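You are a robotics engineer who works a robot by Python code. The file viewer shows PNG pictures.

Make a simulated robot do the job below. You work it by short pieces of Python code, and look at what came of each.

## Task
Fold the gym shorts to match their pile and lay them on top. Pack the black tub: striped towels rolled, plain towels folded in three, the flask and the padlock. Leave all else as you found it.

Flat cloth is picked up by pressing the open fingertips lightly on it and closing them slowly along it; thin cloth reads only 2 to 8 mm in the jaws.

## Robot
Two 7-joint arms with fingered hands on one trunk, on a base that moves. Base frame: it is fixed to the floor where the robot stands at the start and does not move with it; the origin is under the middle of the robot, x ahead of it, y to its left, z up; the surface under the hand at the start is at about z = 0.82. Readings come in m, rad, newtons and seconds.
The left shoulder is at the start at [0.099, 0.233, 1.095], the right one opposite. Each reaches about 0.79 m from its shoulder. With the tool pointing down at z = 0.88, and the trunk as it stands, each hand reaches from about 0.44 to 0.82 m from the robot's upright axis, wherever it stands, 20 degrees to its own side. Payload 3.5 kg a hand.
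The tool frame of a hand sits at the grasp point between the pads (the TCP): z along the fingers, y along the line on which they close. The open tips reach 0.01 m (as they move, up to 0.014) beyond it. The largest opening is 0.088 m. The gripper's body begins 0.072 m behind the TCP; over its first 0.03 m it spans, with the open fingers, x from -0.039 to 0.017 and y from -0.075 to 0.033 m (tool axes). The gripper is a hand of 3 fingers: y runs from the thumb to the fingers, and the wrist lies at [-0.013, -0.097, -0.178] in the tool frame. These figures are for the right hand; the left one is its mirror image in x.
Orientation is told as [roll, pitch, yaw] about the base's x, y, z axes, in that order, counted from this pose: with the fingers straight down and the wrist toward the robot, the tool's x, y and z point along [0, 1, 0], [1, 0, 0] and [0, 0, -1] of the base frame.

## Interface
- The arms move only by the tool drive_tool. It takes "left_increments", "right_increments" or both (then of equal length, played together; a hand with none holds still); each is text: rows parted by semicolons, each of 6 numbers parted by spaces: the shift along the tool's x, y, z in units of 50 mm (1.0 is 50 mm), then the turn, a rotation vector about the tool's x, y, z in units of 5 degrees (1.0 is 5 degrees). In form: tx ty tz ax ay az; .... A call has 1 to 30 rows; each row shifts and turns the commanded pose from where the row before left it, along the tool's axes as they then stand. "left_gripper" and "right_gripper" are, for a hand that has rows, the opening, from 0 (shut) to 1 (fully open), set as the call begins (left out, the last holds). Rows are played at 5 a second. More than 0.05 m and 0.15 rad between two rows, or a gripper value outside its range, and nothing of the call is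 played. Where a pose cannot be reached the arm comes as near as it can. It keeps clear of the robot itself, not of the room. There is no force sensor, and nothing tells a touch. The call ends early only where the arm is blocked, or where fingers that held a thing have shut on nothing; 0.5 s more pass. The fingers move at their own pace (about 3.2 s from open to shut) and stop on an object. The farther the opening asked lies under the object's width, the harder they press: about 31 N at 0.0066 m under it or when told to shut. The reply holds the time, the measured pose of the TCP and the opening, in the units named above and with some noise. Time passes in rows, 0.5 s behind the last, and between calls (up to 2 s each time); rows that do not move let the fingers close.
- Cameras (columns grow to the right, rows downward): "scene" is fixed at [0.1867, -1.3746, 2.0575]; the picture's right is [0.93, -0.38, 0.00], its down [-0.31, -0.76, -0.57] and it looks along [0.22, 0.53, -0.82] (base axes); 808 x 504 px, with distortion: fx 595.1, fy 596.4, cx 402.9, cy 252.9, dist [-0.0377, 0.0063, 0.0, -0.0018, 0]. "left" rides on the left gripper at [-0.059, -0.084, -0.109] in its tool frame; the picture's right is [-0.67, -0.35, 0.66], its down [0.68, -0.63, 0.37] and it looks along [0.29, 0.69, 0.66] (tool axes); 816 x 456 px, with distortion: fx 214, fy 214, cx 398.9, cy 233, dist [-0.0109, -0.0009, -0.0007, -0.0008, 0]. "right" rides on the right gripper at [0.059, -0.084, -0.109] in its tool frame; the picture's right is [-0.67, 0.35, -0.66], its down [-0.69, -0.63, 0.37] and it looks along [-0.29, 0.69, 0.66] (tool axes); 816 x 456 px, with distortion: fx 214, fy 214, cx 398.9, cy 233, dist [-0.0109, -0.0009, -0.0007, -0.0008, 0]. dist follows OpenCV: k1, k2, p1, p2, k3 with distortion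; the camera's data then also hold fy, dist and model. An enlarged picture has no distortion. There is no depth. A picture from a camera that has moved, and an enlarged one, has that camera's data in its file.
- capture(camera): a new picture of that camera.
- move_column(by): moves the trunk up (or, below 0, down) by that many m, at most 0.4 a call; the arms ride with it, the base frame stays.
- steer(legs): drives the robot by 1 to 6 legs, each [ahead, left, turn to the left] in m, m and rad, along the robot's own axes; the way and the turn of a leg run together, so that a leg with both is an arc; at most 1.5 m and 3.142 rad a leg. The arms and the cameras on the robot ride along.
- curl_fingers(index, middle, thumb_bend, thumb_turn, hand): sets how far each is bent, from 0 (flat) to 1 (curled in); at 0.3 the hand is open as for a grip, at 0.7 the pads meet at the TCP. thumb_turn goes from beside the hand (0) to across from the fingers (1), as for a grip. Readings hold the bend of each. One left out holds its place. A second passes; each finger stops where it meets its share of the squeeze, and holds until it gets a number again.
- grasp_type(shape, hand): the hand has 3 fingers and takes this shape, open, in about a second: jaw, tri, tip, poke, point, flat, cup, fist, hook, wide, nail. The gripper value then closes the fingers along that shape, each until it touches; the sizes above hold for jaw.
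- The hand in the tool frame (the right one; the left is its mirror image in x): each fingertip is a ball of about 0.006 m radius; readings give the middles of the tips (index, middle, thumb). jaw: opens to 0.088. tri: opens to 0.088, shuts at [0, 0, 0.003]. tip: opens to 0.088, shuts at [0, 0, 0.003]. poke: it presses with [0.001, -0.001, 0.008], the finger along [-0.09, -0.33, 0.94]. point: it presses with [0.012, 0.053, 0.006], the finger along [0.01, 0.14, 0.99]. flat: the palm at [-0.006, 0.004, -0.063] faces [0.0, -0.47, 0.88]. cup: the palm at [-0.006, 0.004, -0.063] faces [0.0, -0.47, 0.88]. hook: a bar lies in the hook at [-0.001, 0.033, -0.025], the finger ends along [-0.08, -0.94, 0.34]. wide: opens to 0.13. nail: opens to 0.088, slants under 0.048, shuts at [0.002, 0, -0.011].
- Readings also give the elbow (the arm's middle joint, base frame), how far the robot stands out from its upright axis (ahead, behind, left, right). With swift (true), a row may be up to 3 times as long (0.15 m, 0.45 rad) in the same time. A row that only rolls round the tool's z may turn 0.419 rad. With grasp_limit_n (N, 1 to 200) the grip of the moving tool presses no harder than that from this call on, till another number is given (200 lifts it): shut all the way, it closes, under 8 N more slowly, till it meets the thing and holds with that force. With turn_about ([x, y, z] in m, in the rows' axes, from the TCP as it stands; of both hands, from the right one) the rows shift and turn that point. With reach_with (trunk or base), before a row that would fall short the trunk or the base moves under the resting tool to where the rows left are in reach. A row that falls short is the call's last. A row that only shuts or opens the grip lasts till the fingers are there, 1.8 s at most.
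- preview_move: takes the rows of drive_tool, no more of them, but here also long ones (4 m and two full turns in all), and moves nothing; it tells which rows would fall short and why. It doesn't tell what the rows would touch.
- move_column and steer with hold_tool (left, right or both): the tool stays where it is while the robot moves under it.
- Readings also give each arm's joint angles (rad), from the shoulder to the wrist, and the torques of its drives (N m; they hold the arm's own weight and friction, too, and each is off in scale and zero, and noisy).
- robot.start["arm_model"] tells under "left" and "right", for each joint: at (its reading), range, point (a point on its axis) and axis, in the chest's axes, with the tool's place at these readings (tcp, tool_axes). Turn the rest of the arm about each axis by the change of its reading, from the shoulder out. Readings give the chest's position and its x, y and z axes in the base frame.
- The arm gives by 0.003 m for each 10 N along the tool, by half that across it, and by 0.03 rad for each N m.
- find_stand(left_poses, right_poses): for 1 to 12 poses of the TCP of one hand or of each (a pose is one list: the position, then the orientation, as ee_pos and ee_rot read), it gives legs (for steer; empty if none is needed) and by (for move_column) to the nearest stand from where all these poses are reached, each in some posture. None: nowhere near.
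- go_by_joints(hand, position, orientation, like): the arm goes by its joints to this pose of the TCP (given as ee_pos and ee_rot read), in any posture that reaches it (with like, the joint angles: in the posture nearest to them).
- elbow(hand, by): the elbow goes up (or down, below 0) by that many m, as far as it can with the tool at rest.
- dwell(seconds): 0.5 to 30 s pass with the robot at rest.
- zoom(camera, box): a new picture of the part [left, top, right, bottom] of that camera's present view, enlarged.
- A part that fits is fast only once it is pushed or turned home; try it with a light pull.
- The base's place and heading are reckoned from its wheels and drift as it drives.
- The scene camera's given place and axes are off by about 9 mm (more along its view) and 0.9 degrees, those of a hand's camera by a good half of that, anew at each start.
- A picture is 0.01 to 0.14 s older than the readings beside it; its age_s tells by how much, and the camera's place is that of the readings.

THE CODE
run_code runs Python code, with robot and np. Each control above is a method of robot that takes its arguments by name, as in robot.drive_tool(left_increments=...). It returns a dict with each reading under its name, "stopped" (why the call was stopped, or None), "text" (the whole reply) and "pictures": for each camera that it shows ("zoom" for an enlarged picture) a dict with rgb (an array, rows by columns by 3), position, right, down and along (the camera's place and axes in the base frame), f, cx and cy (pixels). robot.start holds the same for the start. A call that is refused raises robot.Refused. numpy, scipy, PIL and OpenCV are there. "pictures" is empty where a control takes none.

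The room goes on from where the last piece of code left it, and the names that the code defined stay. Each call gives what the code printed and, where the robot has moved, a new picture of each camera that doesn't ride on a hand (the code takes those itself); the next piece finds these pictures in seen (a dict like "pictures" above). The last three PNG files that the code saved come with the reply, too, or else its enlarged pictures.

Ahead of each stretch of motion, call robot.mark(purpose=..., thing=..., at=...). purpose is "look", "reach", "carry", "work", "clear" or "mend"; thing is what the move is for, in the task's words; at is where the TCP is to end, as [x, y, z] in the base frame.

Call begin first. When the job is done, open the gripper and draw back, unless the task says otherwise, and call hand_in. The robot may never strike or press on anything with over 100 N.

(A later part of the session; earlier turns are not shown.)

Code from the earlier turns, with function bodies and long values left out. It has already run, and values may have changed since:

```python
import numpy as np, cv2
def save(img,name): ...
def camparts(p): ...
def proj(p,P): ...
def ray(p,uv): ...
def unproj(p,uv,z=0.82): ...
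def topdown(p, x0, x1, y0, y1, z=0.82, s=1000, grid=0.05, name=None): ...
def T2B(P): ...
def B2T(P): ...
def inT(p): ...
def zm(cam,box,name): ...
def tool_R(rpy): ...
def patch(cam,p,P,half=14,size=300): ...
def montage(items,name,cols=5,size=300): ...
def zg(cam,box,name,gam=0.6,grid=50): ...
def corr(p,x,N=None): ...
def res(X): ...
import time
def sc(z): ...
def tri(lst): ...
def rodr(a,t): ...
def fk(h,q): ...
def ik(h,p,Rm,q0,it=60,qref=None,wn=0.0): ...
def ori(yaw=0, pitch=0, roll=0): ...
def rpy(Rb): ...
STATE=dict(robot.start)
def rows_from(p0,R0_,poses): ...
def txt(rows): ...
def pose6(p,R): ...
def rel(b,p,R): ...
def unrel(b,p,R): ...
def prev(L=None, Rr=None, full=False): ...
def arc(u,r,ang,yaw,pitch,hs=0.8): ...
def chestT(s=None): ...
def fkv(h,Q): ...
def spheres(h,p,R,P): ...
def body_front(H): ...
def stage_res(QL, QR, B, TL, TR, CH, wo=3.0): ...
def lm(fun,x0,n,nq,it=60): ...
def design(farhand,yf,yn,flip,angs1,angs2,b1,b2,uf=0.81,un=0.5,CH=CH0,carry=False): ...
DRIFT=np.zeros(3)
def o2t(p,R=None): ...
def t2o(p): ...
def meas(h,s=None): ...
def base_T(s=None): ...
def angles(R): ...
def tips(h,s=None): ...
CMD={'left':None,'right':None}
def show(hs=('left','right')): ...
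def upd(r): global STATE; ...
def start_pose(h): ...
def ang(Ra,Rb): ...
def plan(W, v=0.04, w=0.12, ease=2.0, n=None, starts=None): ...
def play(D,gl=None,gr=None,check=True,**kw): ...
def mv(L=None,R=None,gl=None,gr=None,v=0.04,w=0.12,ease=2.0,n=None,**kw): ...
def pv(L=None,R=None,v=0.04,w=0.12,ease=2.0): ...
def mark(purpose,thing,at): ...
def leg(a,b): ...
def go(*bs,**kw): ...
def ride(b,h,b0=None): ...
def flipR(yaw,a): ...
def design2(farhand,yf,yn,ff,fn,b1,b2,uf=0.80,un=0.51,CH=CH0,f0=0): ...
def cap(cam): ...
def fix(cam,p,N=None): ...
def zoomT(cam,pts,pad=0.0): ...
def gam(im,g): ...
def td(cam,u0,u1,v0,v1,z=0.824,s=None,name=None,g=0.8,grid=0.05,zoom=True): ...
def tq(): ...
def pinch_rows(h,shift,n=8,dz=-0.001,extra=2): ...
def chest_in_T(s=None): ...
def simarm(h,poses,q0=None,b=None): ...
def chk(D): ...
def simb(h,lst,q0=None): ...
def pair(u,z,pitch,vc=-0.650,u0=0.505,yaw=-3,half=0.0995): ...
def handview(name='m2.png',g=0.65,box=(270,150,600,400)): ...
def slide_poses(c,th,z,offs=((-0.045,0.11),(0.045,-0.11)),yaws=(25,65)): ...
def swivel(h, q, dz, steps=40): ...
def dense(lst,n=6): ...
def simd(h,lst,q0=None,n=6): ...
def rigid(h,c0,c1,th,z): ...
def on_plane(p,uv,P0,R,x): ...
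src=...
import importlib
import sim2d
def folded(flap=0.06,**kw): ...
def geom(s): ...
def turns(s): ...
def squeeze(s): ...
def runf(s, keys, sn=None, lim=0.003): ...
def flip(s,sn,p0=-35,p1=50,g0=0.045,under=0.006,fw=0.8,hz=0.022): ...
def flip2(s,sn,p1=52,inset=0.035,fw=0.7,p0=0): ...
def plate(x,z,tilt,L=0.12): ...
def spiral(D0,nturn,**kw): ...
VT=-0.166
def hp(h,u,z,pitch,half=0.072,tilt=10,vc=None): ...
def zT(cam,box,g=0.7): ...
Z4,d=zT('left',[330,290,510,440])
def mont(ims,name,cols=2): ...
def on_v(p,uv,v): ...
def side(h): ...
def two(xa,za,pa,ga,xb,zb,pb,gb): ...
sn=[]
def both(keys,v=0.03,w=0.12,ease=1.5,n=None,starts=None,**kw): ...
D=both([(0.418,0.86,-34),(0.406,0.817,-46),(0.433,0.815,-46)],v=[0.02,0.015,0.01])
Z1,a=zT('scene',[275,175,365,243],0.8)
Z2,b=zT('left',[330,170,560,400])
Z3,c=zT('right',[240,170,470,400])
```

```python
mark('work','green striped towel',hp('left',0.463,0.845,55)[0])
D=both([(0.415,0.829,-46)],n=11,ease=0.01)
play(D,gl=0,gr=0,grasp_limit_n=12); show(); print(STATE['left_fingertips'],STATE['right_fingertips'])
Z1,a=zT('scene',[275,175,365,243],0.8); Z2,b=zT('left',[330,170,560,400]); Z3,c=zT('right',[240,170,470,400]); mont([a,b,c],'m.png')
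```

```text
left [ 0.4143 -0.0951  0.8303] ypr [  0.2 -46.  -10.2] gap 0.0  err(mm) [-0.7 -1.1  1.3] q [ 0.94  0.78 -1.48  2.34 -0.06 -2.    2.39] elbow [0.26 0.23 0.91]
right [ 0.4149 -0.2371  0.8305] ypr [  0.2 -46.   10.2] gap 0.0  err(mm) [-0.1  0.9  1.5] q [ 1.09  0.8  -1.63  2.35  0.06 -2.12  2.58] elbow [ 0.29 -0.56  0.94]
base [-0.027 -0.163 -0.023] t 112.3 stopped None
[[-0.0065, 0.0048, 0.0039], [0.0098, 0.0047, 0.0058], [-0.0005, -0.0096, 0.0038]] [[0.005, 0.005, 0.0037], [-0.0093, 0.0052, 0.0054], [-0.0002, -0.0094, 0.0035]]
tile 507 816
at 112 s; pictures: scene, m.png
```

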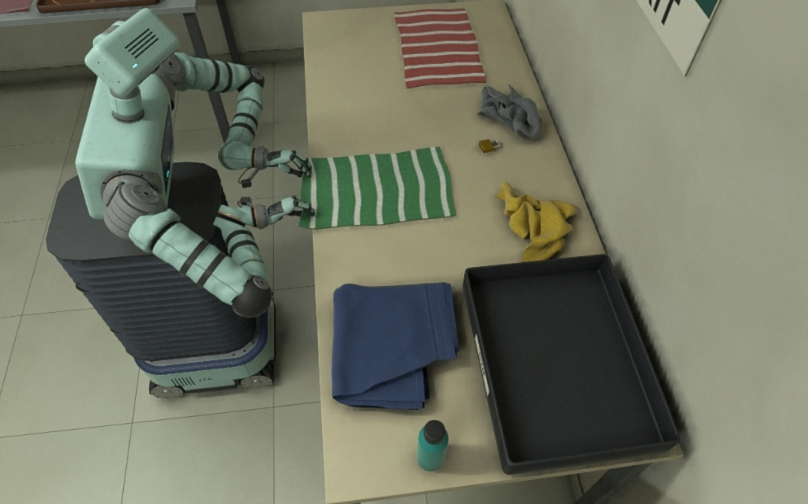

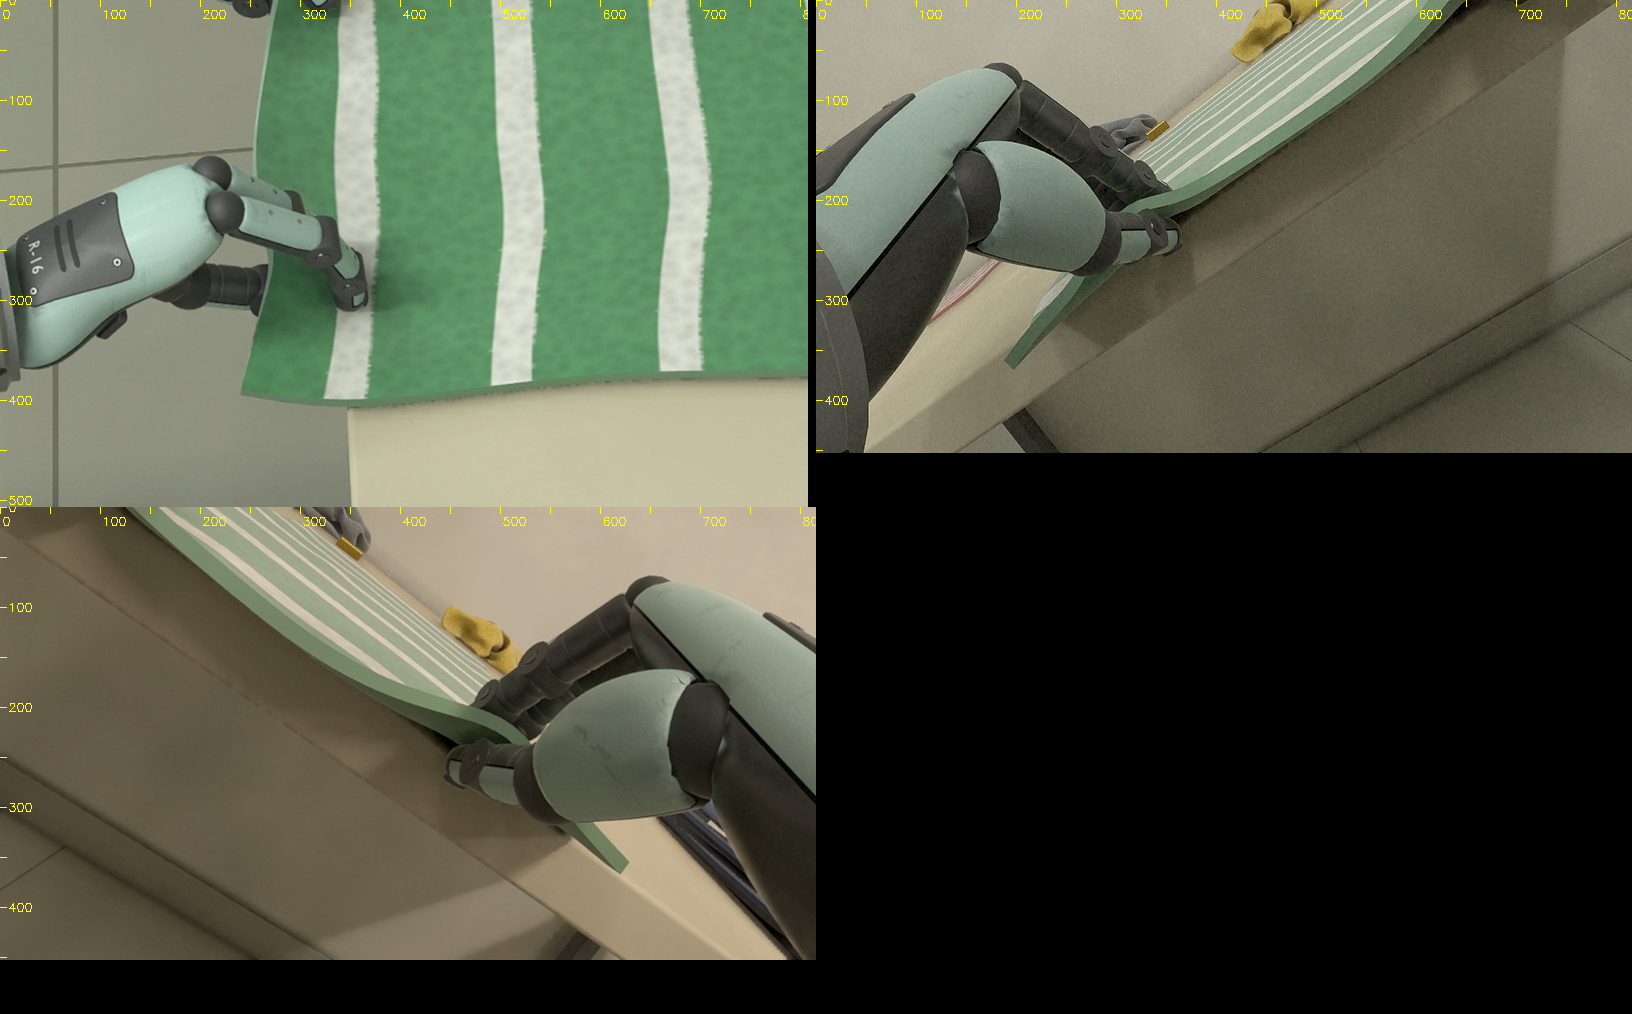

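```python
D=both([(0.422,0.845,-12),(0.440,0.852,24),(0.457,0.845,55)],v=0.02,w=0.11); chk(D)
play(D); show(); print(tips('left'),tips('right'))
def rollview(name='m.png',u=0.46,z=0.84,vend=None,g=0.75):
    vend=VT-0.127 if vend is None else vend
    p=cap('scene'); c=proj(p,[u,vend+0.03,z])[0]
    Z1,a=zT('scene',[int(c[0]-38),int(c[1]-26),int(c[0]+38),int(c[1]+22)],g)
    c=proj(p,[u,vend+0.13,z])[0]
    Z2,b=zT('scene',[int(c[0]-70),int(c[1]-55),int(c[0]+110),int(c[1]+55)],g)
    mont([a,b,gam(cap('left')['rgb'],g),gam(cap('right')['rgb'],g)],name); return Z1
Z1=rollview()
```

```text
left n 18 ikerr 0.000 low elbow [0.26 0.23 0.91] low wrist [ 0.23 -0.05  0.89] low cam [ 0.27 -0.13  0.86] end q [ 1.4   0.65 -1.02  1.35  2.34 -2.1   1.8 ] end elbow [0.35 0.16 1.01]
right n 18 ikerr 0.000 low elbow [ 0.29 -0.56  0.95] low wrist [ 0.23 -0.28  0.89] low cam [ 0.27 -0.2   0.86] end q [ 1.53  0.73 -1.27  1.36  2.4  -1.86  1.64] end elbow [ 0.35 -0.5   1.05]
every row is in reach
left [ 0.457  -0.0949  0.8455] ypr [ 0.2 54.7 -9.8] gap 0.0  err(mm) [ 0.  -0.9  0.5] q [ 1.39  0.67 -1.01  1.39  2.34 -2.1   1.82] elbow [0.35 0.16 1.01]
right [ 0.457  -0.2376  0.8453] ypr [ 0.2 55.  10.2] gap 0.0  err(mm) [-0.   0.4  0.3] q [ 1.52  0.74 -1.25  1.4   2.4  -1.87  1.67] elbow [ 0.35 -0.5   1.05]
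base [-0.027 -0.163 -0.023] t 118.0 stopped None
[[ 0.4562 -0.1037  0.8469]
 [ 0.4524 -0.0856  0.8419]
 [ 0.4482 -0.0961  0.8501]] [[ 0.4552 -0.2322  0.8436]
 [ 0.4534 -0.2437  0.8396]
 [ 0.4481 -0.2372  0.851 ]]
tile 507 816
at 118 s; pictures: scene, m.png
```

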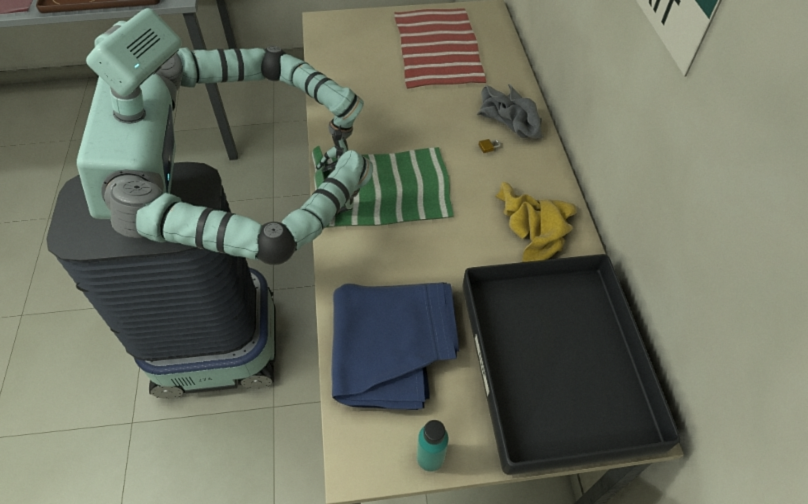

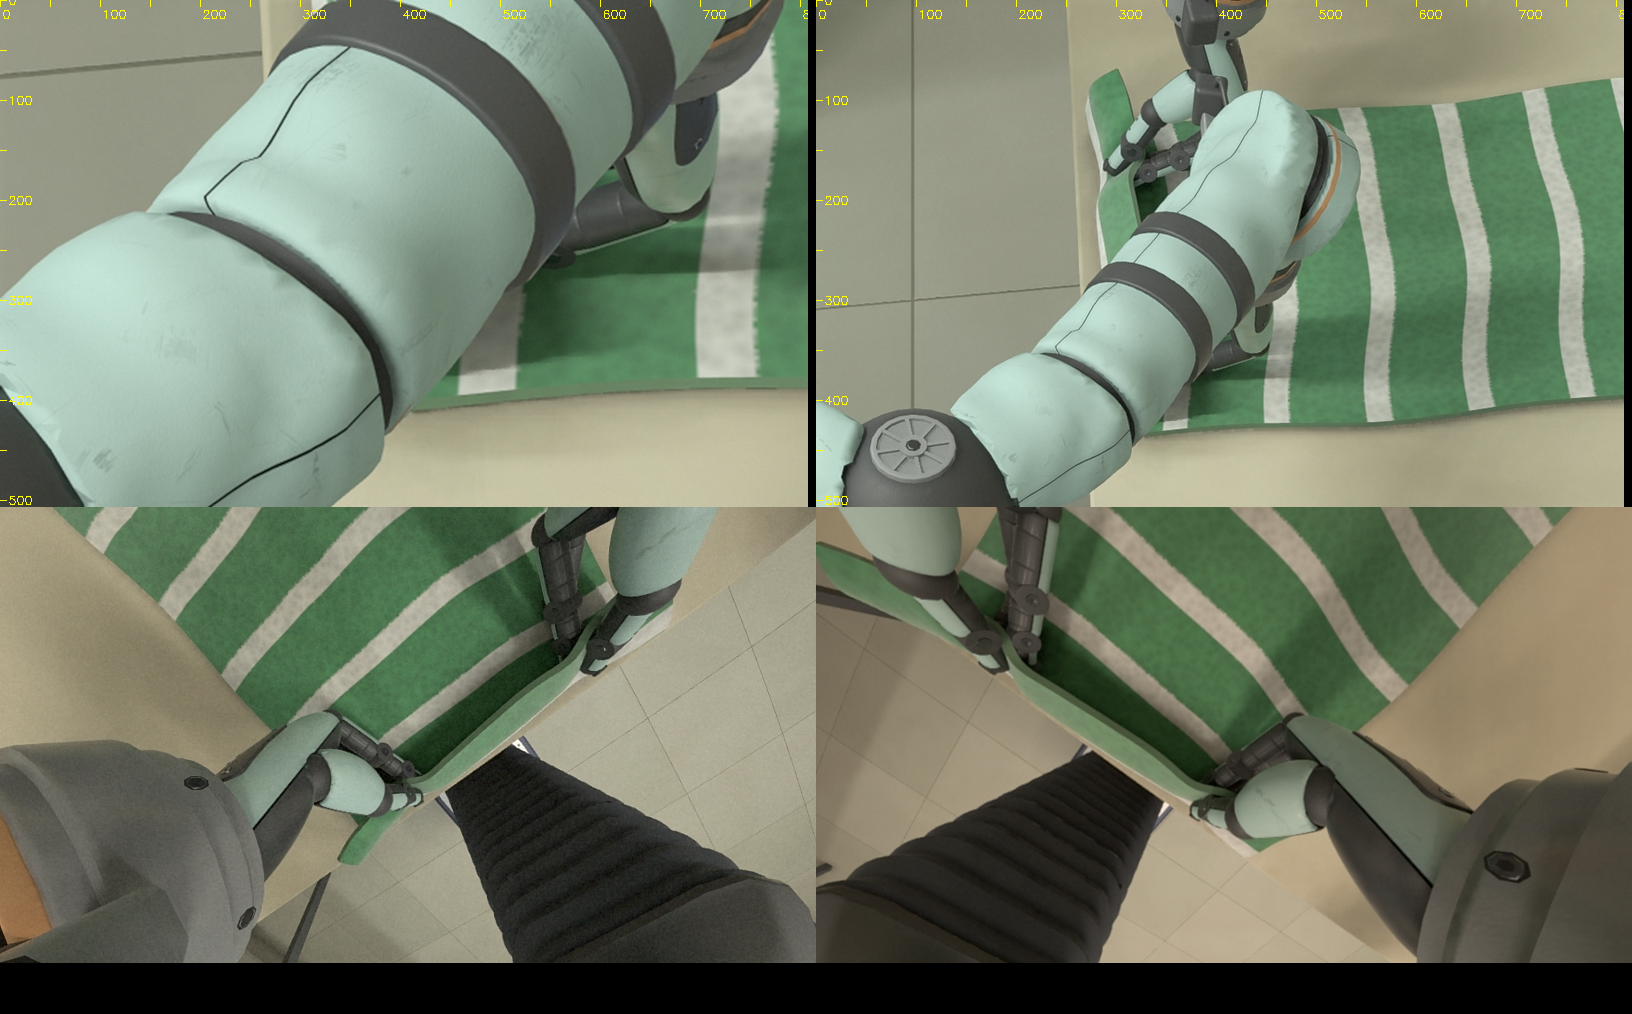

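```python
src2=src.replace("k=np.where(X[:,1]<s.t/2)[0]; W=np.zeros((len(k),N)); W[np.arange(len(k)),k]=1\n        Ws.append(W); ns.append(np.tile([0,1.],(len(k),1))); ds.append(s.t/2-X[k,1]);",
"""S=s.SW[::2]@X; D=np.c_[np.minimum(0,S[:,0]-s.xe),S[:,1]+0.004]; ins=(D[:,1]<0)&(D[:,0]<0); D[ins,1]=0; d=np.hypot(D[:,0],D[:,1])+1e-12; k=np.where(d<s.t/2+0.004)[0]; W=s.SW[::2][k]
        Ws.append(W); ns.append(D[k]/d[k,None]); ds.append(s.t/2+0.004-d[k]);""").replace("s.fr=None","s.xe=-9.; q=np.linspace(0,N-1,4*(N-1)+1); s.SW=np.maximum(0,1-abs(q[:,None]-np.arange(N)))").replace("cv2.line(im,(0,Hd-14),(Wd,Hd-14),(150,120,60),1)","cv2.line(im,(max(0,int((0.424-x0)*S)) if x0>0.3 else 0,Hd-14),(Wd,Hd-14),(150,120,60),2)")
src2+=r'''
def tips2P(tx,tz,fx,fz):
    d=np.array([fx-tx,fz-tz]); L=np.hypot(*d); p=np.degrees(np.arctan2(-d[1],d[0])); a=np.radians(p)
    return np.array([(tx+fx)/2+0.003*np.sin(a),(tz+fz)/2+0.003*np.cos(a),p,max(0,L-0.012)])
def P2tips(P):
    A,B,r=hand(*P); return np.r_[B[5],B[2]]
def turns(s): return s.ang(s.X)[0].sum()/2/np.pi
def geom(s):
    X=s.X; up=X[:,1]>s.t*1.3; k=np.where(up)[0]
    if len(k)==0: return X[:,0].min(),X[:,0].min(),0
    k=np.arange(0,k.max()+1); return X[:,0].min()-s.t/2,X[k,0].max()+s.t/2,X[:,1].max()+s.t/2
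def squeeze(s):
    W,n,d,mu,hi=s.contacts(s.X,s.H); return min(d[(hi[:,0]>=0)&(hi[:,0]<3)].sum(),d[hi[:,0]>=3].sum())
def runf(s,keys,sn=None,lim=0.003):
    for k in keys:
        P1=np.array(k[1:],float); P0=getattr(s,'P',P1).copy(); n=max(1,int(k[0]/0.02)); g=P0[3]
        for i in range(n):
            P=P0+(P1-P0)*(i+1)/n
            if P1[3]<0:
                q=squeeze(s); g=max(0,g-0.00055*np.clip(1-q/lim,-0.5,1)); P[3]=g
            s.step(hand(*P))
        s.P=P
        if sn is not None: sn.append((s.X.copy(),s.H))
def state0(**kw):
    s=Sim(x0=0.388,**kw); s.xe=0.428; s.X[:,1]+=0.0
    s.P=np.array([0.415,0.008,-46,0.02]); s.H=hand(*s.P)
    runf(s,[(0.8,0.415,0.009,-46,-1),(0.5,0.422,0.025,-12,-1),(0.5,0.44,0.032,24,-1),(0.5,0.457,0.025,55,-1)])
    return s
'''
open('sim2d.py','w').write(src2); importlib.reload(sim2d)
from sim2d import tips2P,P2tips,runf,geom,turns
def runt(s,keys,sn=None,close=()):
    for i,k in enumerate(keys):
        P=tips2P(*k); d=max(abs(P[3]-s.P[3])/0.0275,abs(P[2]-s.P[2])/45,np.hypot(*(P[:2]-s.P[:2]))/0.08,0.3)
        if i in close: P[3]=-1; d+=0.3
        runf(s,[(d,*P)],sn)
PAR=[dict(c=0.014,N=29,ky=70),dict(c=0.016,N=22,ky=50),dict(c=0.015,N=36,ky=110)]
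sn=[]
for kw in PAR:
    s=sim2d.state0(**kw); sn.append((s.X.copy(),s.H))
    runt(s,[(0.452,0.030,0.486,0.018),(0.456,0.027,0.50,0.04),(0.452,0.025,0.478,0.042),(0.438,0.014,0.476,0.02),(0.436,0.011,0.454,0.0135),(0.452,0.028,0.464,0.014)],sn,close=(4,5))
save(sim2d.draw(sn,cols=7,S=1900,w=0.135,h=0.09),'s.png')
```

```text
Traceback (most recent call last):
  File "code65", line 34, in <module>
    open('sim2d.py','w').write(src2); importlib.reload(sim2d)
                                      ~~~~~~~~~~~~~~~~^^^^^^^
ImportError: module sim2d not in sys.modules
at 118 s; pictures: none, as the robot has not moved
```

```python
import types
def loadsim(s_):
    m=types.ModuleType('sim2d'); exec(s_,m.__dict__); return m
sim2d=loadsim(src2)
tips2P,P2tips,runf,geom,turns=sim2d.tips2P,sim2d.P2tips,sim2d.runf,sim2d.geom,sim2d.turns
def runt(s,keys,sn=None,close=()):
    for i,k in enumerate(keys):
        P=tips2P(*k); d=max(abs(P[3]-s.P[3])/0.0275,abs(P[2]-s.P[2])/45,np.hypot(*(P[:2]-s.P[:2]))/0.08,0.3)
        if i in close: P[3]=-1; d+=0.3
        runf(s,[(d,*P)],sn)
PAR=[dict(c=0.014,N=29,ky=70),dict(c=0.016,N=22,ky=50),dict(c=0.015,N=36,ky=110)]
sn=[]; t=time.time()
for kw in PAR:
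    s=sim2d.state0(**kw); sn.append((s.X.copy(),s.H))
    runt(s,[(0.452,0.030,0.486,0.018),(0.456,0.027,0.50,0.04),(0.452,0.025,0.478,0.042),(0.438,0.014,0.476,0.02),(0.436,0.011,0.454,0.0135),(0.452,0.028,0.464,0.014)],sn,close=(4,5))
save(sim2d.draw(sn,cols=7,S=1900,w=0.135,h=0.09),'s.png'); print(time.time()-t)
```

```text
5.777297258377075
at 118 s; pictures: s.png
```

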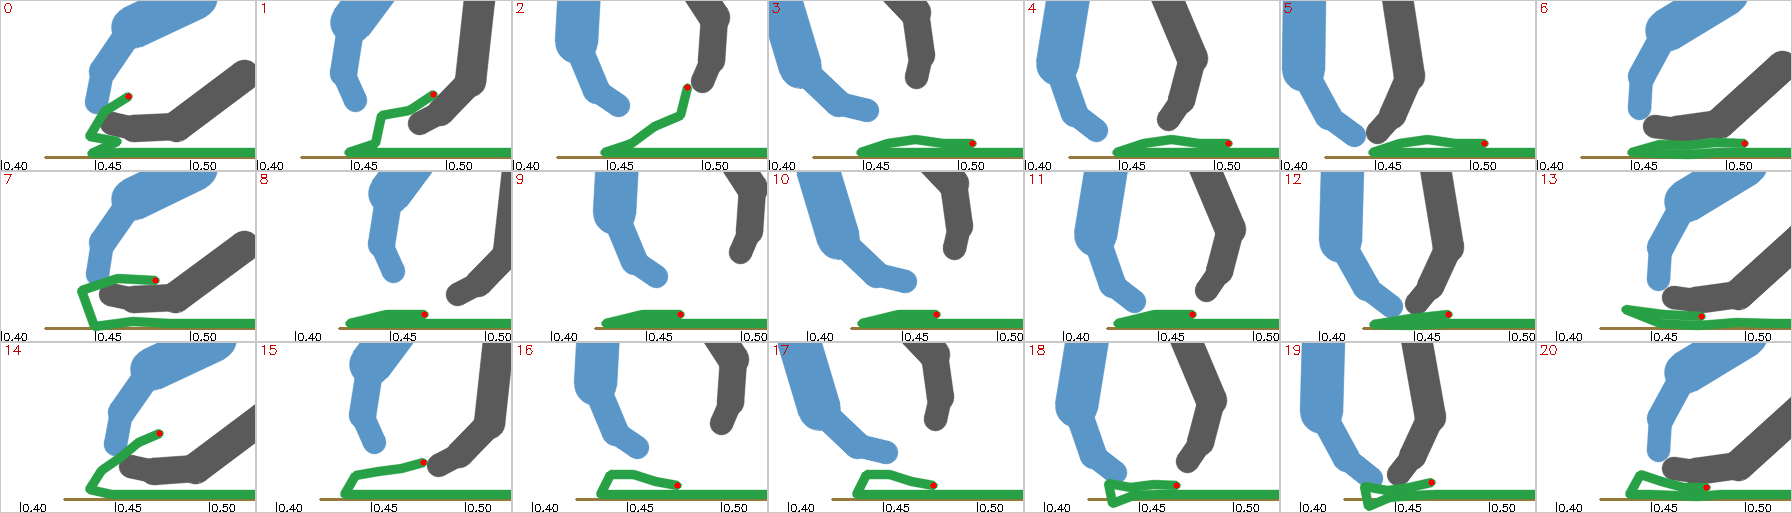

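```python
def tk(tu,tz,fu,fz):
    P=tips2P(tu,tz,fu,fz); return (P[0],P[1],P[2]),P[3]
K=[tk(0.466,0.856,0.484,0.838),tk(0.467,0.846,0.494,0.838),tk(0.466,0.838,0.495,0.839)]
print(K)
mark('work','green striped towel',hp('left',*K[-1][0])[0])
D=both([k[0] for k in K],v=[0.006,0.02,0.02],w=0.11); chk(D)
play(D,gl=0.19,gr=0.19); show(); print(tips('left'),tips('right'))
Z1=rollview()
```

```text
[((np.float64(0.47712132034355964), np.float64(0.8491213203435596), np.float64(45.00000000000009)), np.float64(0.013455844122715693)), ((np.float64(0.4813522649890742), np.float64(0.8448763943381251), np.float64(16.50436138175505)), np.float64(0.016160255680657418)), ((np.float64(0.4803966131724807), np.float64(0.8414982179980608), np.float64(-1.9749340108819806)), np.float64(0.01701723625709379))]
left n 13 ikerr 0.000 low elbow [0.3  0.22 0.96] low wrist [ 0.38 -0.05  1.01] low cam [ 0.39 -0.13  0.96] end q [ 1.11  0.79 -0.93  2.1   1.13 -1.8   1.97] end elbow [0.3  0.22 0.96]
right n 13 ikerr 0.000 low elbow [ 0.32 -0.56  1.03] low wrist [ 0.38 -0.28  1.01] low cam [ 0.39 -0.2   0.96] end q [ 1.35  0.93 -1.22  2.12  1.13 -1.58  2.09] end elbow [ 0.32 -0.56  1.03]
every row is in reach
left [ 0.4804 -0.0948  0.8424] ypr [ -0.1  -1.9 -10.2] gap 0.0165  err(mm) [-0.  -0.8  0.9] q [ 1.11  0.8  -0.93  2.12  1.14 -1.8   1.98] elbow [0.3  0.22 0.96]
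right [ 0.4803 -0.2383  0.8426] ypr [ 0.2 -1.9 10. ] gap 0.018  err(mm) [-0.1 -0.3  1.1] q [ 1.36  0.93 -1.22  2.13  1.14 -1.59  2.1 ] elbow [ 0.32 -0.56  1.03]
base [-0.027 -0.163 -0.023] t 121.1 stopped None
[[ 0.4948 -0.1     0.8395]
 [ 0.4949 -0.0863  0.8378]
 [ 0.4657 -0.095   0.8395]] [[ 0.4944 -0.2326  0.8407]
 [ 0.4957 -0.2469  0.8376]
 [ 0.465  -0.2383  0.8399]]
tile 507 816
at 121 s; pictures: scene, m.png
```

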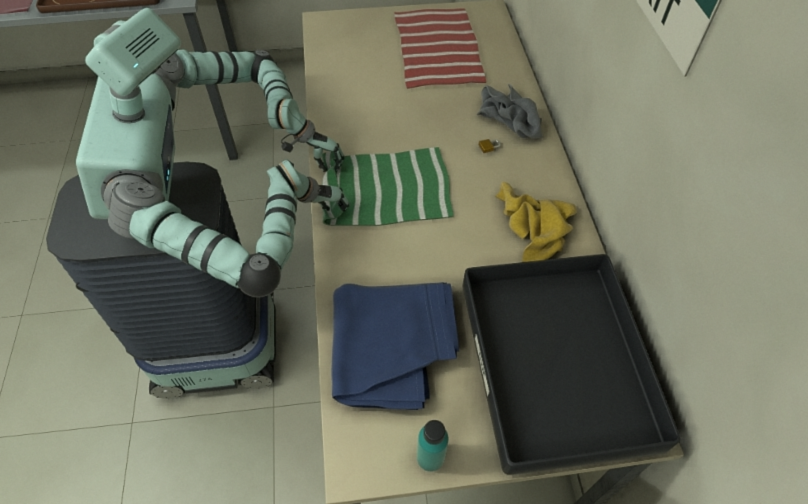

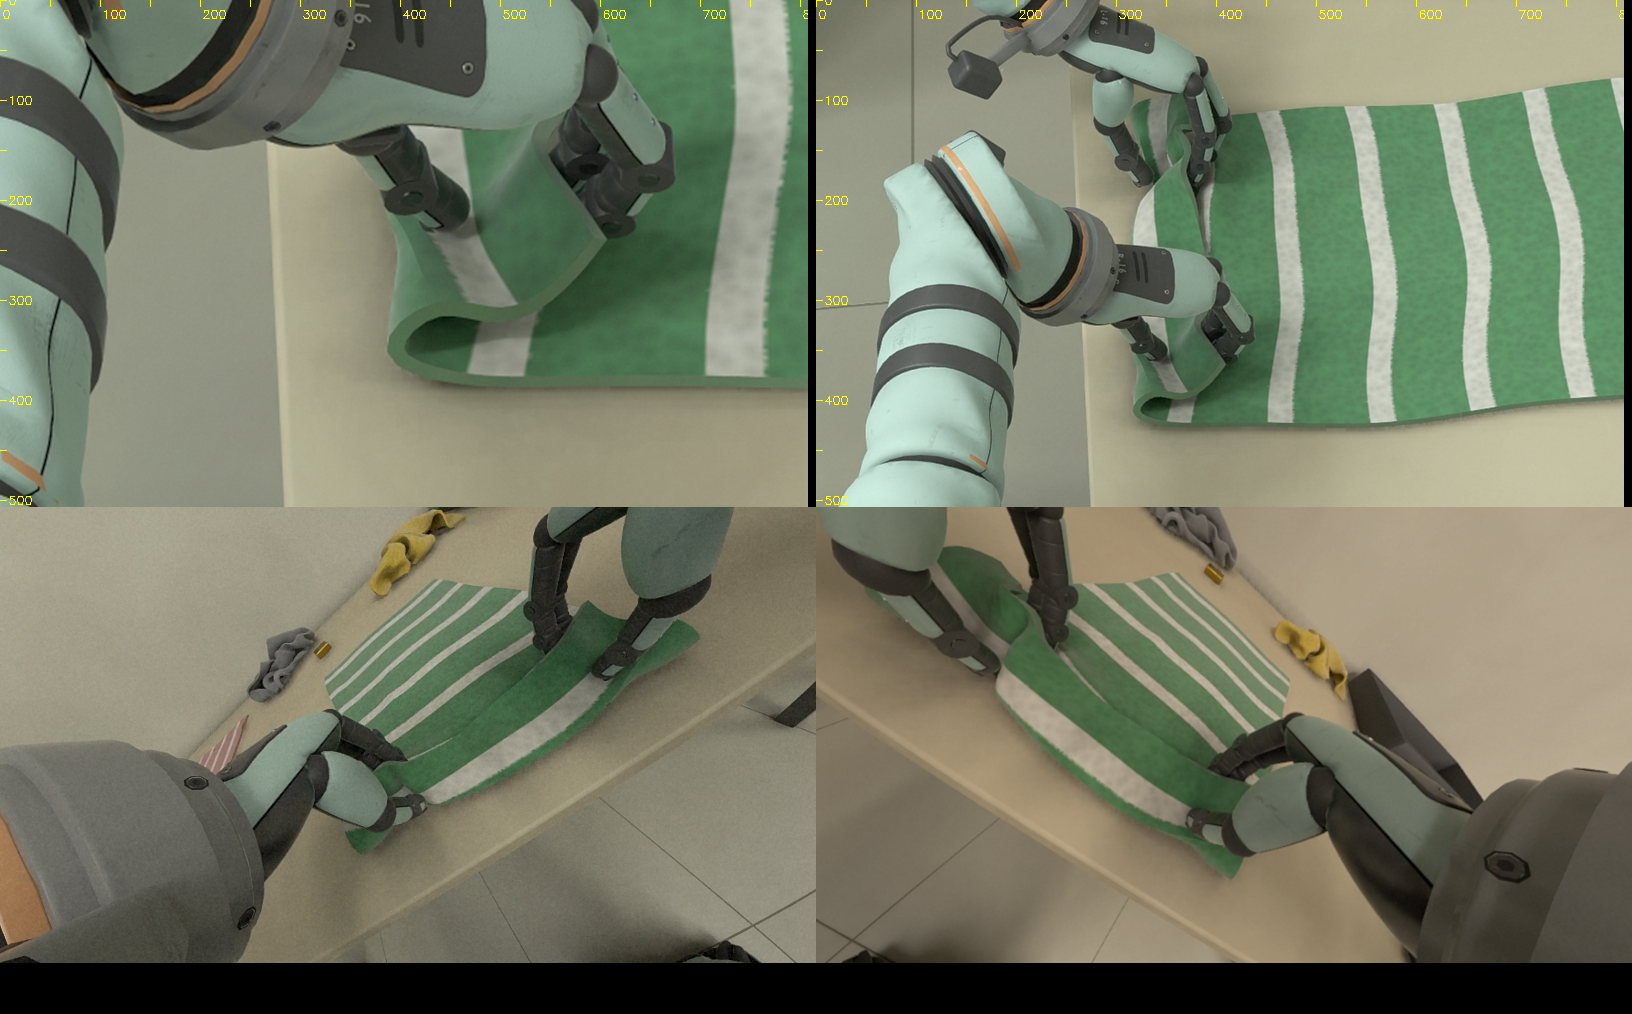

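```python
pr=[(760,380),(600,381),(500,381),(450,378),(415,369),(397,350),(403,328),(430,313),(470,312),(510,314),(550,291),(580,262),(600,235)]
ve=unproj(Z1,[(735,376),(500,376)],0.825)[:,1].mean(); print(ve)
print(on_v(Z1,pr,ve)[:,[0,2]])
print('stripes',on_v(Z1,[(706,377),(765,376),(468,375),(527,375),(485,307),(518,303)],ve)[:,[0,2]])
sn=[]
for c in (0.012,0.014,0.016,0.018):
    for N in (36,43):
        s=sim2d.Sim(c=c,N=N,ky=100,x0=0.424-0.029); s.xe=0.428; s.run([(1.5,0,0.2,0,0.05)]); d=s.X[0].copy()
        s=folded(0.06,c=c,N=N,ky=100); sn.append((s.X.copy(),None)); print(c,N,'droop tip',d,np.round(geom(s),4))
save(sim2d.draw(sn,cols=4,S=2000,w=0.15,h=0.05),'s.png')
```

```text
-0.2871761910050178
[[0.5446 0.8181]
 [0.5048 0.8237]
 [0.4802 0.8274]
 [0.468  0.8304]
 [0.4598 0.8352]
 [0.4561 0.8433]
 [0.4585 0.8517]
 [0.4655 0.8565]
 [0.4752 0.8555]
 [0.4849 0.8533]
 [0.4953 0.8608]
 [0.5034 0.8708]
 [0.509  0.8803]]
stripes [[0.5312 0.8213]
 [0.5459 0.8195]
 [0.4725 0.8309]
 [0.487  0.8287]
 [0.479  0.8569]
 [0.4872 0.8573]]
0.012 36 droop tip [ 0.4113 -0.023 ] [-0.003   0.0622  0.0169]
0.012 43 droop tip [ 0.4129 -0.0252] [-0.005   0.0619  0.0147]
0.014 36 droop tip [ 0.4082 -0.0216] [-0.0029  0.0613  0.017 ]
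0.014 43 droop tip [ 0.4111 -0.0246] [-0.005   0.061   0.0149]
0.016 36 droop tip [ 0.4052 -0.0196] [-0.0035  0.0604  0.017 ]
0.016 43 droop tip [ 0.4089 -0.0233] [-0.0049  0.0603  0.0163]
0.018 36 droop tip [ 0.4025 -0.0173] [-0.0042  0.0596  0.0185]
0.018 43 droop tip [ 0.4055 -0.0209] [-0.0047  0.0595  0.0191]
at 121 s; pictures: s.png
```

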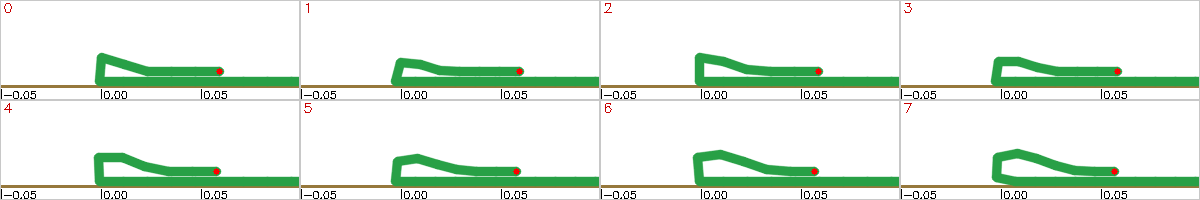

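```python
def place(s,k):
    s.P=tips2P(*k); s.P[1]+=0.07; s.H=None; P=tips2P(*k); runf(s,[(0.5,*P)])
def cycG(s,sn,G=0.6,p0=-35,p1=55,over=0.5):
    x0,x1,h=geom(s); w=x1-x0; xc=(x0+x1)/2; D=np.sqrt(w*h); L0=w+0.022; Lg=G*D+0.012
    def tp(cx,cz,p,L):
        a=np.radians(p); d=np.array([np.cos(a),-np.sin(a)])*L/2; t=np.array([cx,cz])-d; f=np.array([cx,cz])+d
        return (t[0],max(t[1],0.007),f[0],max(f[1],0.0125))
    cz=0.007+Lg/2*np.sin(np.radians(-p0)); pp=-np.degrees(np.arcsin(min(0.7,(h*0.8)/L0)))
    place(s,tp(xc,0.007+h*0.4,pp,L0))
    if sn is not None: sn.append((s.X.copy(),s.H))
    c2=0.0125+Lg/2*np.sin(np.radians(p1))+0.002; adv=np.radians(p1-p0)*D/2
    runt(s,[tp(xc,cz,p0,Lg),tp(xc+adv/2,c2+0.004,(p0+p1)/2,Lg),tp(xc+adv,c2,p1,Lg)],sn)
    k=tp(xc+adv,c2,p1,Lg)
    runt(s,[(k[0]+over*D,k[1]+0.003,k[2]+over*D+0.022,k[3]+0.004)],sn)
    P=s.P.copy(); runf(s,[(0.8,P[0]+0.03,P[1]+0.06,P[2]-20,P[3]+0.01),(0.5,P[0]+0.03,P[1]+0.07,P[2]-20,P[3]+0.01)],sn)
t=time.time()
for nm,G in (('s.png',0.6),('s2.png',0.85)):
    sn=[]; s=spiral(0.03,1.15,c=0.021,ky=80,N=40); s.run([(1.0,0,0.2,0,0.05)]); print(np.round(geom(s),3),round(turns(s),2))
    for cyc in range(5):
        cycG(s,sn,G); print(np.round(geom(s),3),round(turns(s),2))
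    save(sim2d.draw(sn,cols=7,S=1700,w=0.15,h=0.1),nm)
print(time.time()-t)
```

```text
[-0.033  0.015  0.034] 1.0
[-0.03   0.02   0.031] 1.0
[-0.022  0.027  0.032] 1.0
[-0.016  0.033  0.032] 1.0
[-0.01   0.039  0.032] 1.0
[0.044 0.096 0.034] 1.51
[-0.033  0.015  0.034] 1.0
[-0.029  0.021  0.033] 1.0
[-0.023  0.026  0.033] 1.0
[-0.016  0.033  0.033] 1.0
[-0.008  0.041  0.032] 1.0
[-0.     0.049  0.032] 1.0
15.318811416625977
at 121 s; pictures: s.png, s2.png
```

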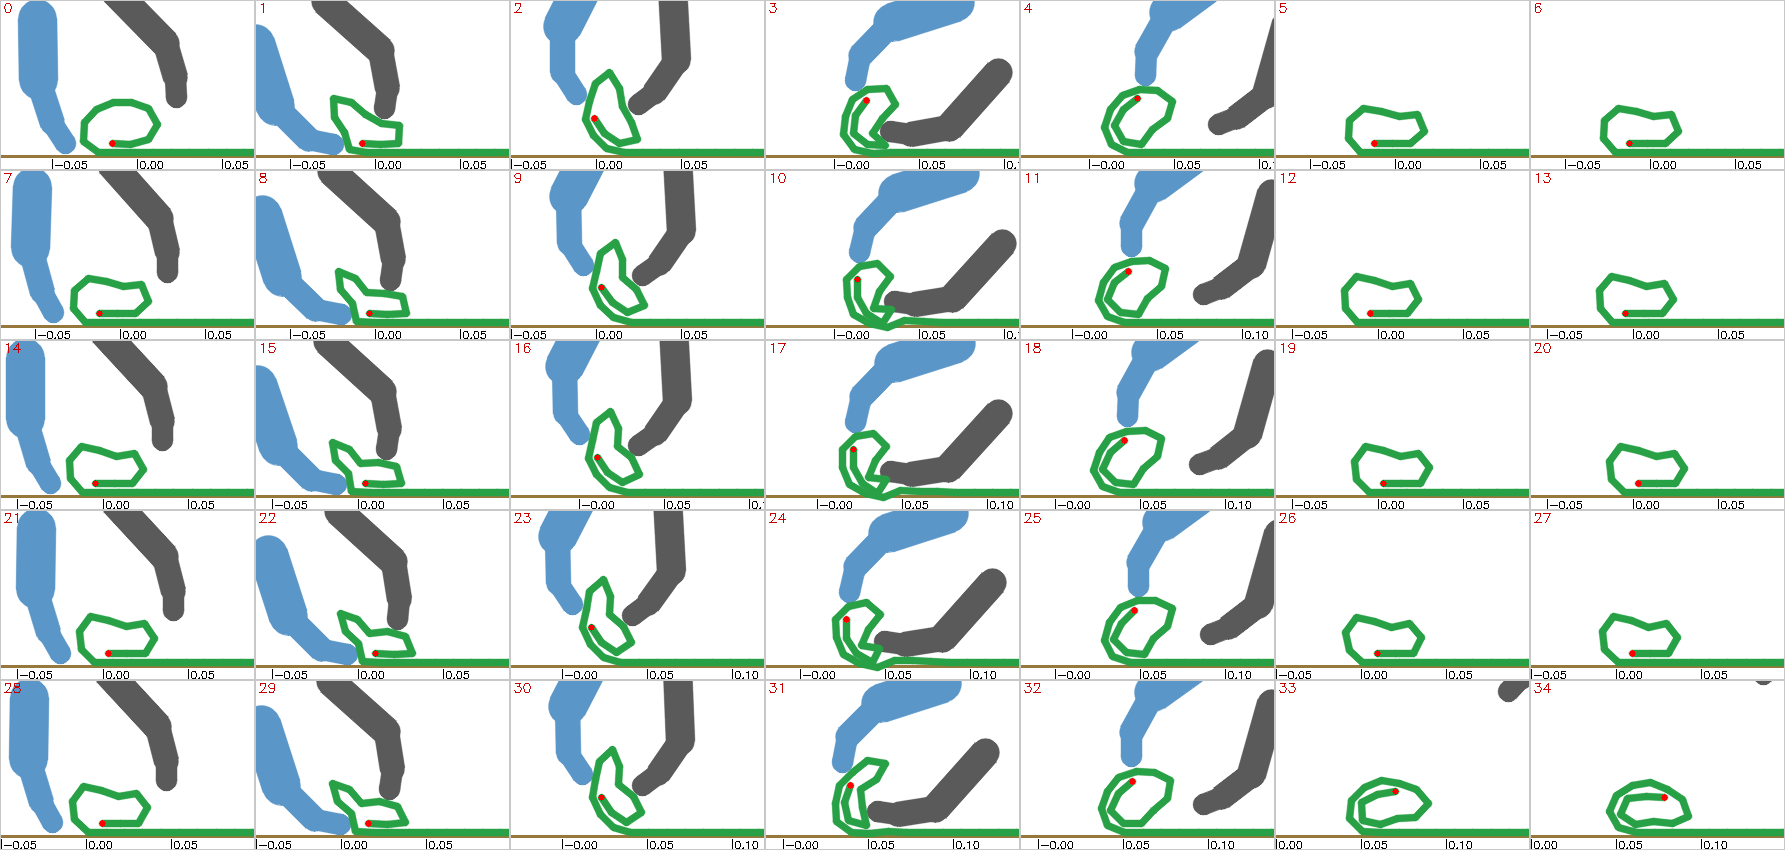

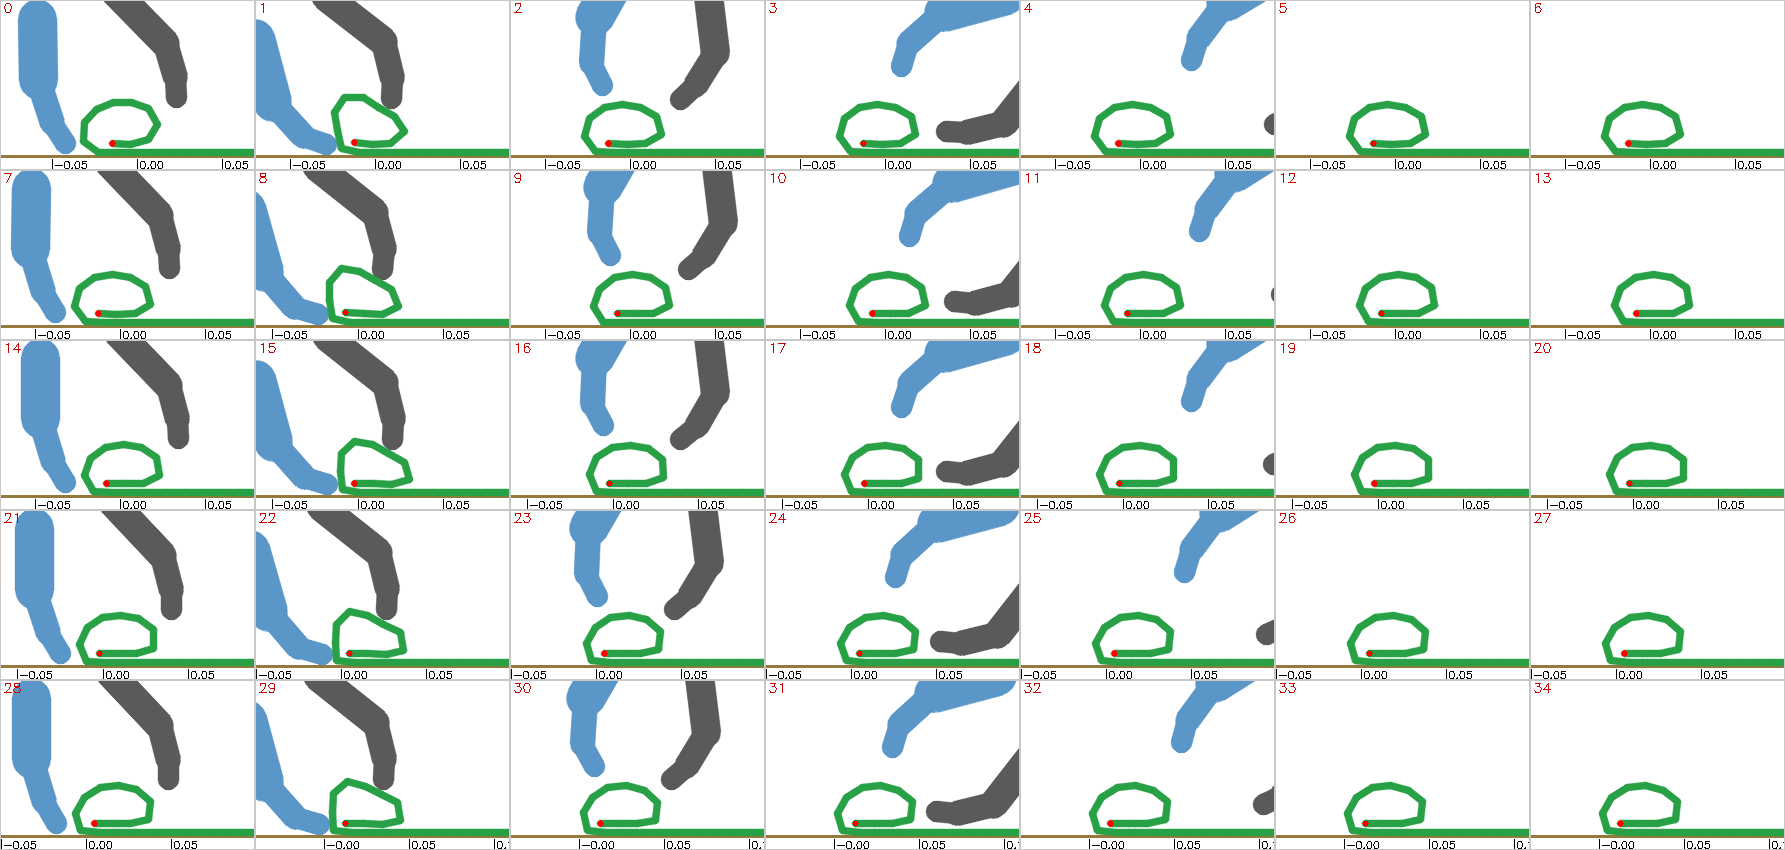

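```python
src3=src2+r'''
def spiral(D0,nturn,**kw):
    s=Sim(**kw); th=np.linspace(0,2*np.pi*nturn,2000); r=D0/2+s.t*1.05*th/2/np.pi; a=th-th[-1]-np.pi/2
    P=np.c_[r*np.cos(a),r*np.sin(a)+r[-1]+s.t/2]; P=np.r_[P,P[-1]+np.c_[np.linspace(0.001,0.5,100),np.zeros(100)]]
    q=np.r_[0,np.cumsum(np.hypot(*np.diff(P,axis=0).T))]; qq=np.arange(s.N)*s.l
    s.X=np.c_[np.interp(qq,q,P[:,0]),np.interp(qq,q,P[:,1])]; s.run([(1.0,0,0.2,0,0.05)]); return s
def folded(flap=0.06,**kw):
    s=Sim(**kw); r=0.011; q=np.arange(s.N)*s.l; a=flap-r; X=np.zeros((s.N,2))
    for i,v in enumerate(q):
        if v<a: X[i]=(r+a-v,2*r+s.t/2)
        elif v<a+np.pi*r: t=(v-a)/r; X[i]=(r-r*np.sin(t),r+r*np.cos(t)+s.t/2)
        else: X[i]=(r+v-a-np.pi*r,s.t/2)
    s.X=X; s.run([(0.8,0,0.2,0,0.05)]); return s
def runt(s,keys,sn=None,close=()):
    for i,k in enumerate(keys):
        P=tips2P(*k); d=max(abs(P[3]-s.P[3])/0.0275,abs(P[2]-s.P[2])/60,np.hypot(*(P[:2]-s.P[:2]))/0.08,0.3)
        if i in close: P[3]=-1; d+=0.3
        runf(s,[(d,*P)],sn)
def fromT(tx,tz,p,g):
    a=np.radians(p); L=g+0.012; fz=tz-L*np.sin(a); up=max(0,0.0128-fz); return (tx,tz+up,tx+L*np.cos(a),fz+up)
def fromF(fx,fz,p,g):
    a=np.radians(p); L=g+0.012; return (fx-L*np.cos(a),fz+L*np.sin(a),fx,fz)
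def keys_for(x0,w,h,nl,q):
    a0,b0,a1,p0,G,a2,b2,a3,b3,a4,b4,a5,b5=q; p0=np.clip(p0*100,-48,0); g=max(0.003,0.0042*nl*G)
    K0=(x0-0.012,0.0072,x0+a0*w+0.006,max(0.0128,b0*h+0.006)); K1=fromT(x0+a1*w,0.0072,p0,g)
    K2=fromT(x0+a2*w,max(0.01,b2*h+0.006),10,g); K3=fromF(x0+a3*w,0.0135+abs(b3)*0.05,55,g)
    K4=fromT(x0+a4*w,b4*h+0.006,35,g+0.016); K5=fromT(x0+a5*w,max(b5*h,0.0045*(nl+1))+0.006,10,g+0.016)
    return [K0,K1,K2,K3,K4,K5]
def cycle(s,q,sn=None,rng=None):
    x0,x1,h=geom(s); w=x1-x0; nl=int(round(turns(s)*2+1)); e=rng.normal(0,[0.0025,0.003,0.002]) if rng else np.zeros(3)
    K=keys_for(x0+e[0],w+e[1],h+e[2],nl,q)
    P=tips2P(*K[0]); s.P=P+[0,0.05,0,0]; s.H=None; runf(s,[(0.4,*P)],sn); runt(s,K[1:],sn)
    P=s.P.copy(); runf(s,[(0.5,P[0]+0.005,P[1]+0.05,P[2],P[3]),(0.6,P[0]+0.005,P[1]+0.06,P[2],P[3])]); 
    if sn is not None: sn.append((s.X.copy(),None))
'''
sim2d=loadsim(src3)
q0=np.array([1.0,0.7,0.2,-0.38,1.35,0.5,1.0,1.45,0.05,1.5,1.1,1.85,0.85])
t=time.time()
for nm,kw in (('s.png',dict(c=0.021,ky=80,N=40)),('s2.png',dict(c=0.019,ky=50,N=30))):
    sn=[]; s=sim2d.folded(0.055,**kw); print(np.round(geom(s),3),round(turns(s),2))
    for cyc in range(5):
        sim2d.cycle(s,q0,sn); print(np.round(geom(s),3),round(turns(s),2))
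    save(sim2d.draw(sn,cols=7,S=1700,w=0.15,h=0.1),nm)
print(time.time()-t)
```

```text
[-0.005  0.053  0.022] 0.54
[0.064 0.122 0.024] 0.92
[0.13  0.185 0.032] 1.57
[0.195 0.255 0.036] 2.02
[0.248 0.303 0.043] 2.52
[0.198 0.273 0.04 ] 1.73
[-0.008  0.055  0.015] 0.5
[0.057 0.106 0.024] 0.5
[0.117 0.168 0.027] 0.94
[0.181 0.235 0.03 ] 0.43
[0.285 0.333 0.124] 0.73
[0.271 0.35  0.039] 0.69
18.633606672286987
at 121 s; pictures: s.png, s2.png
```

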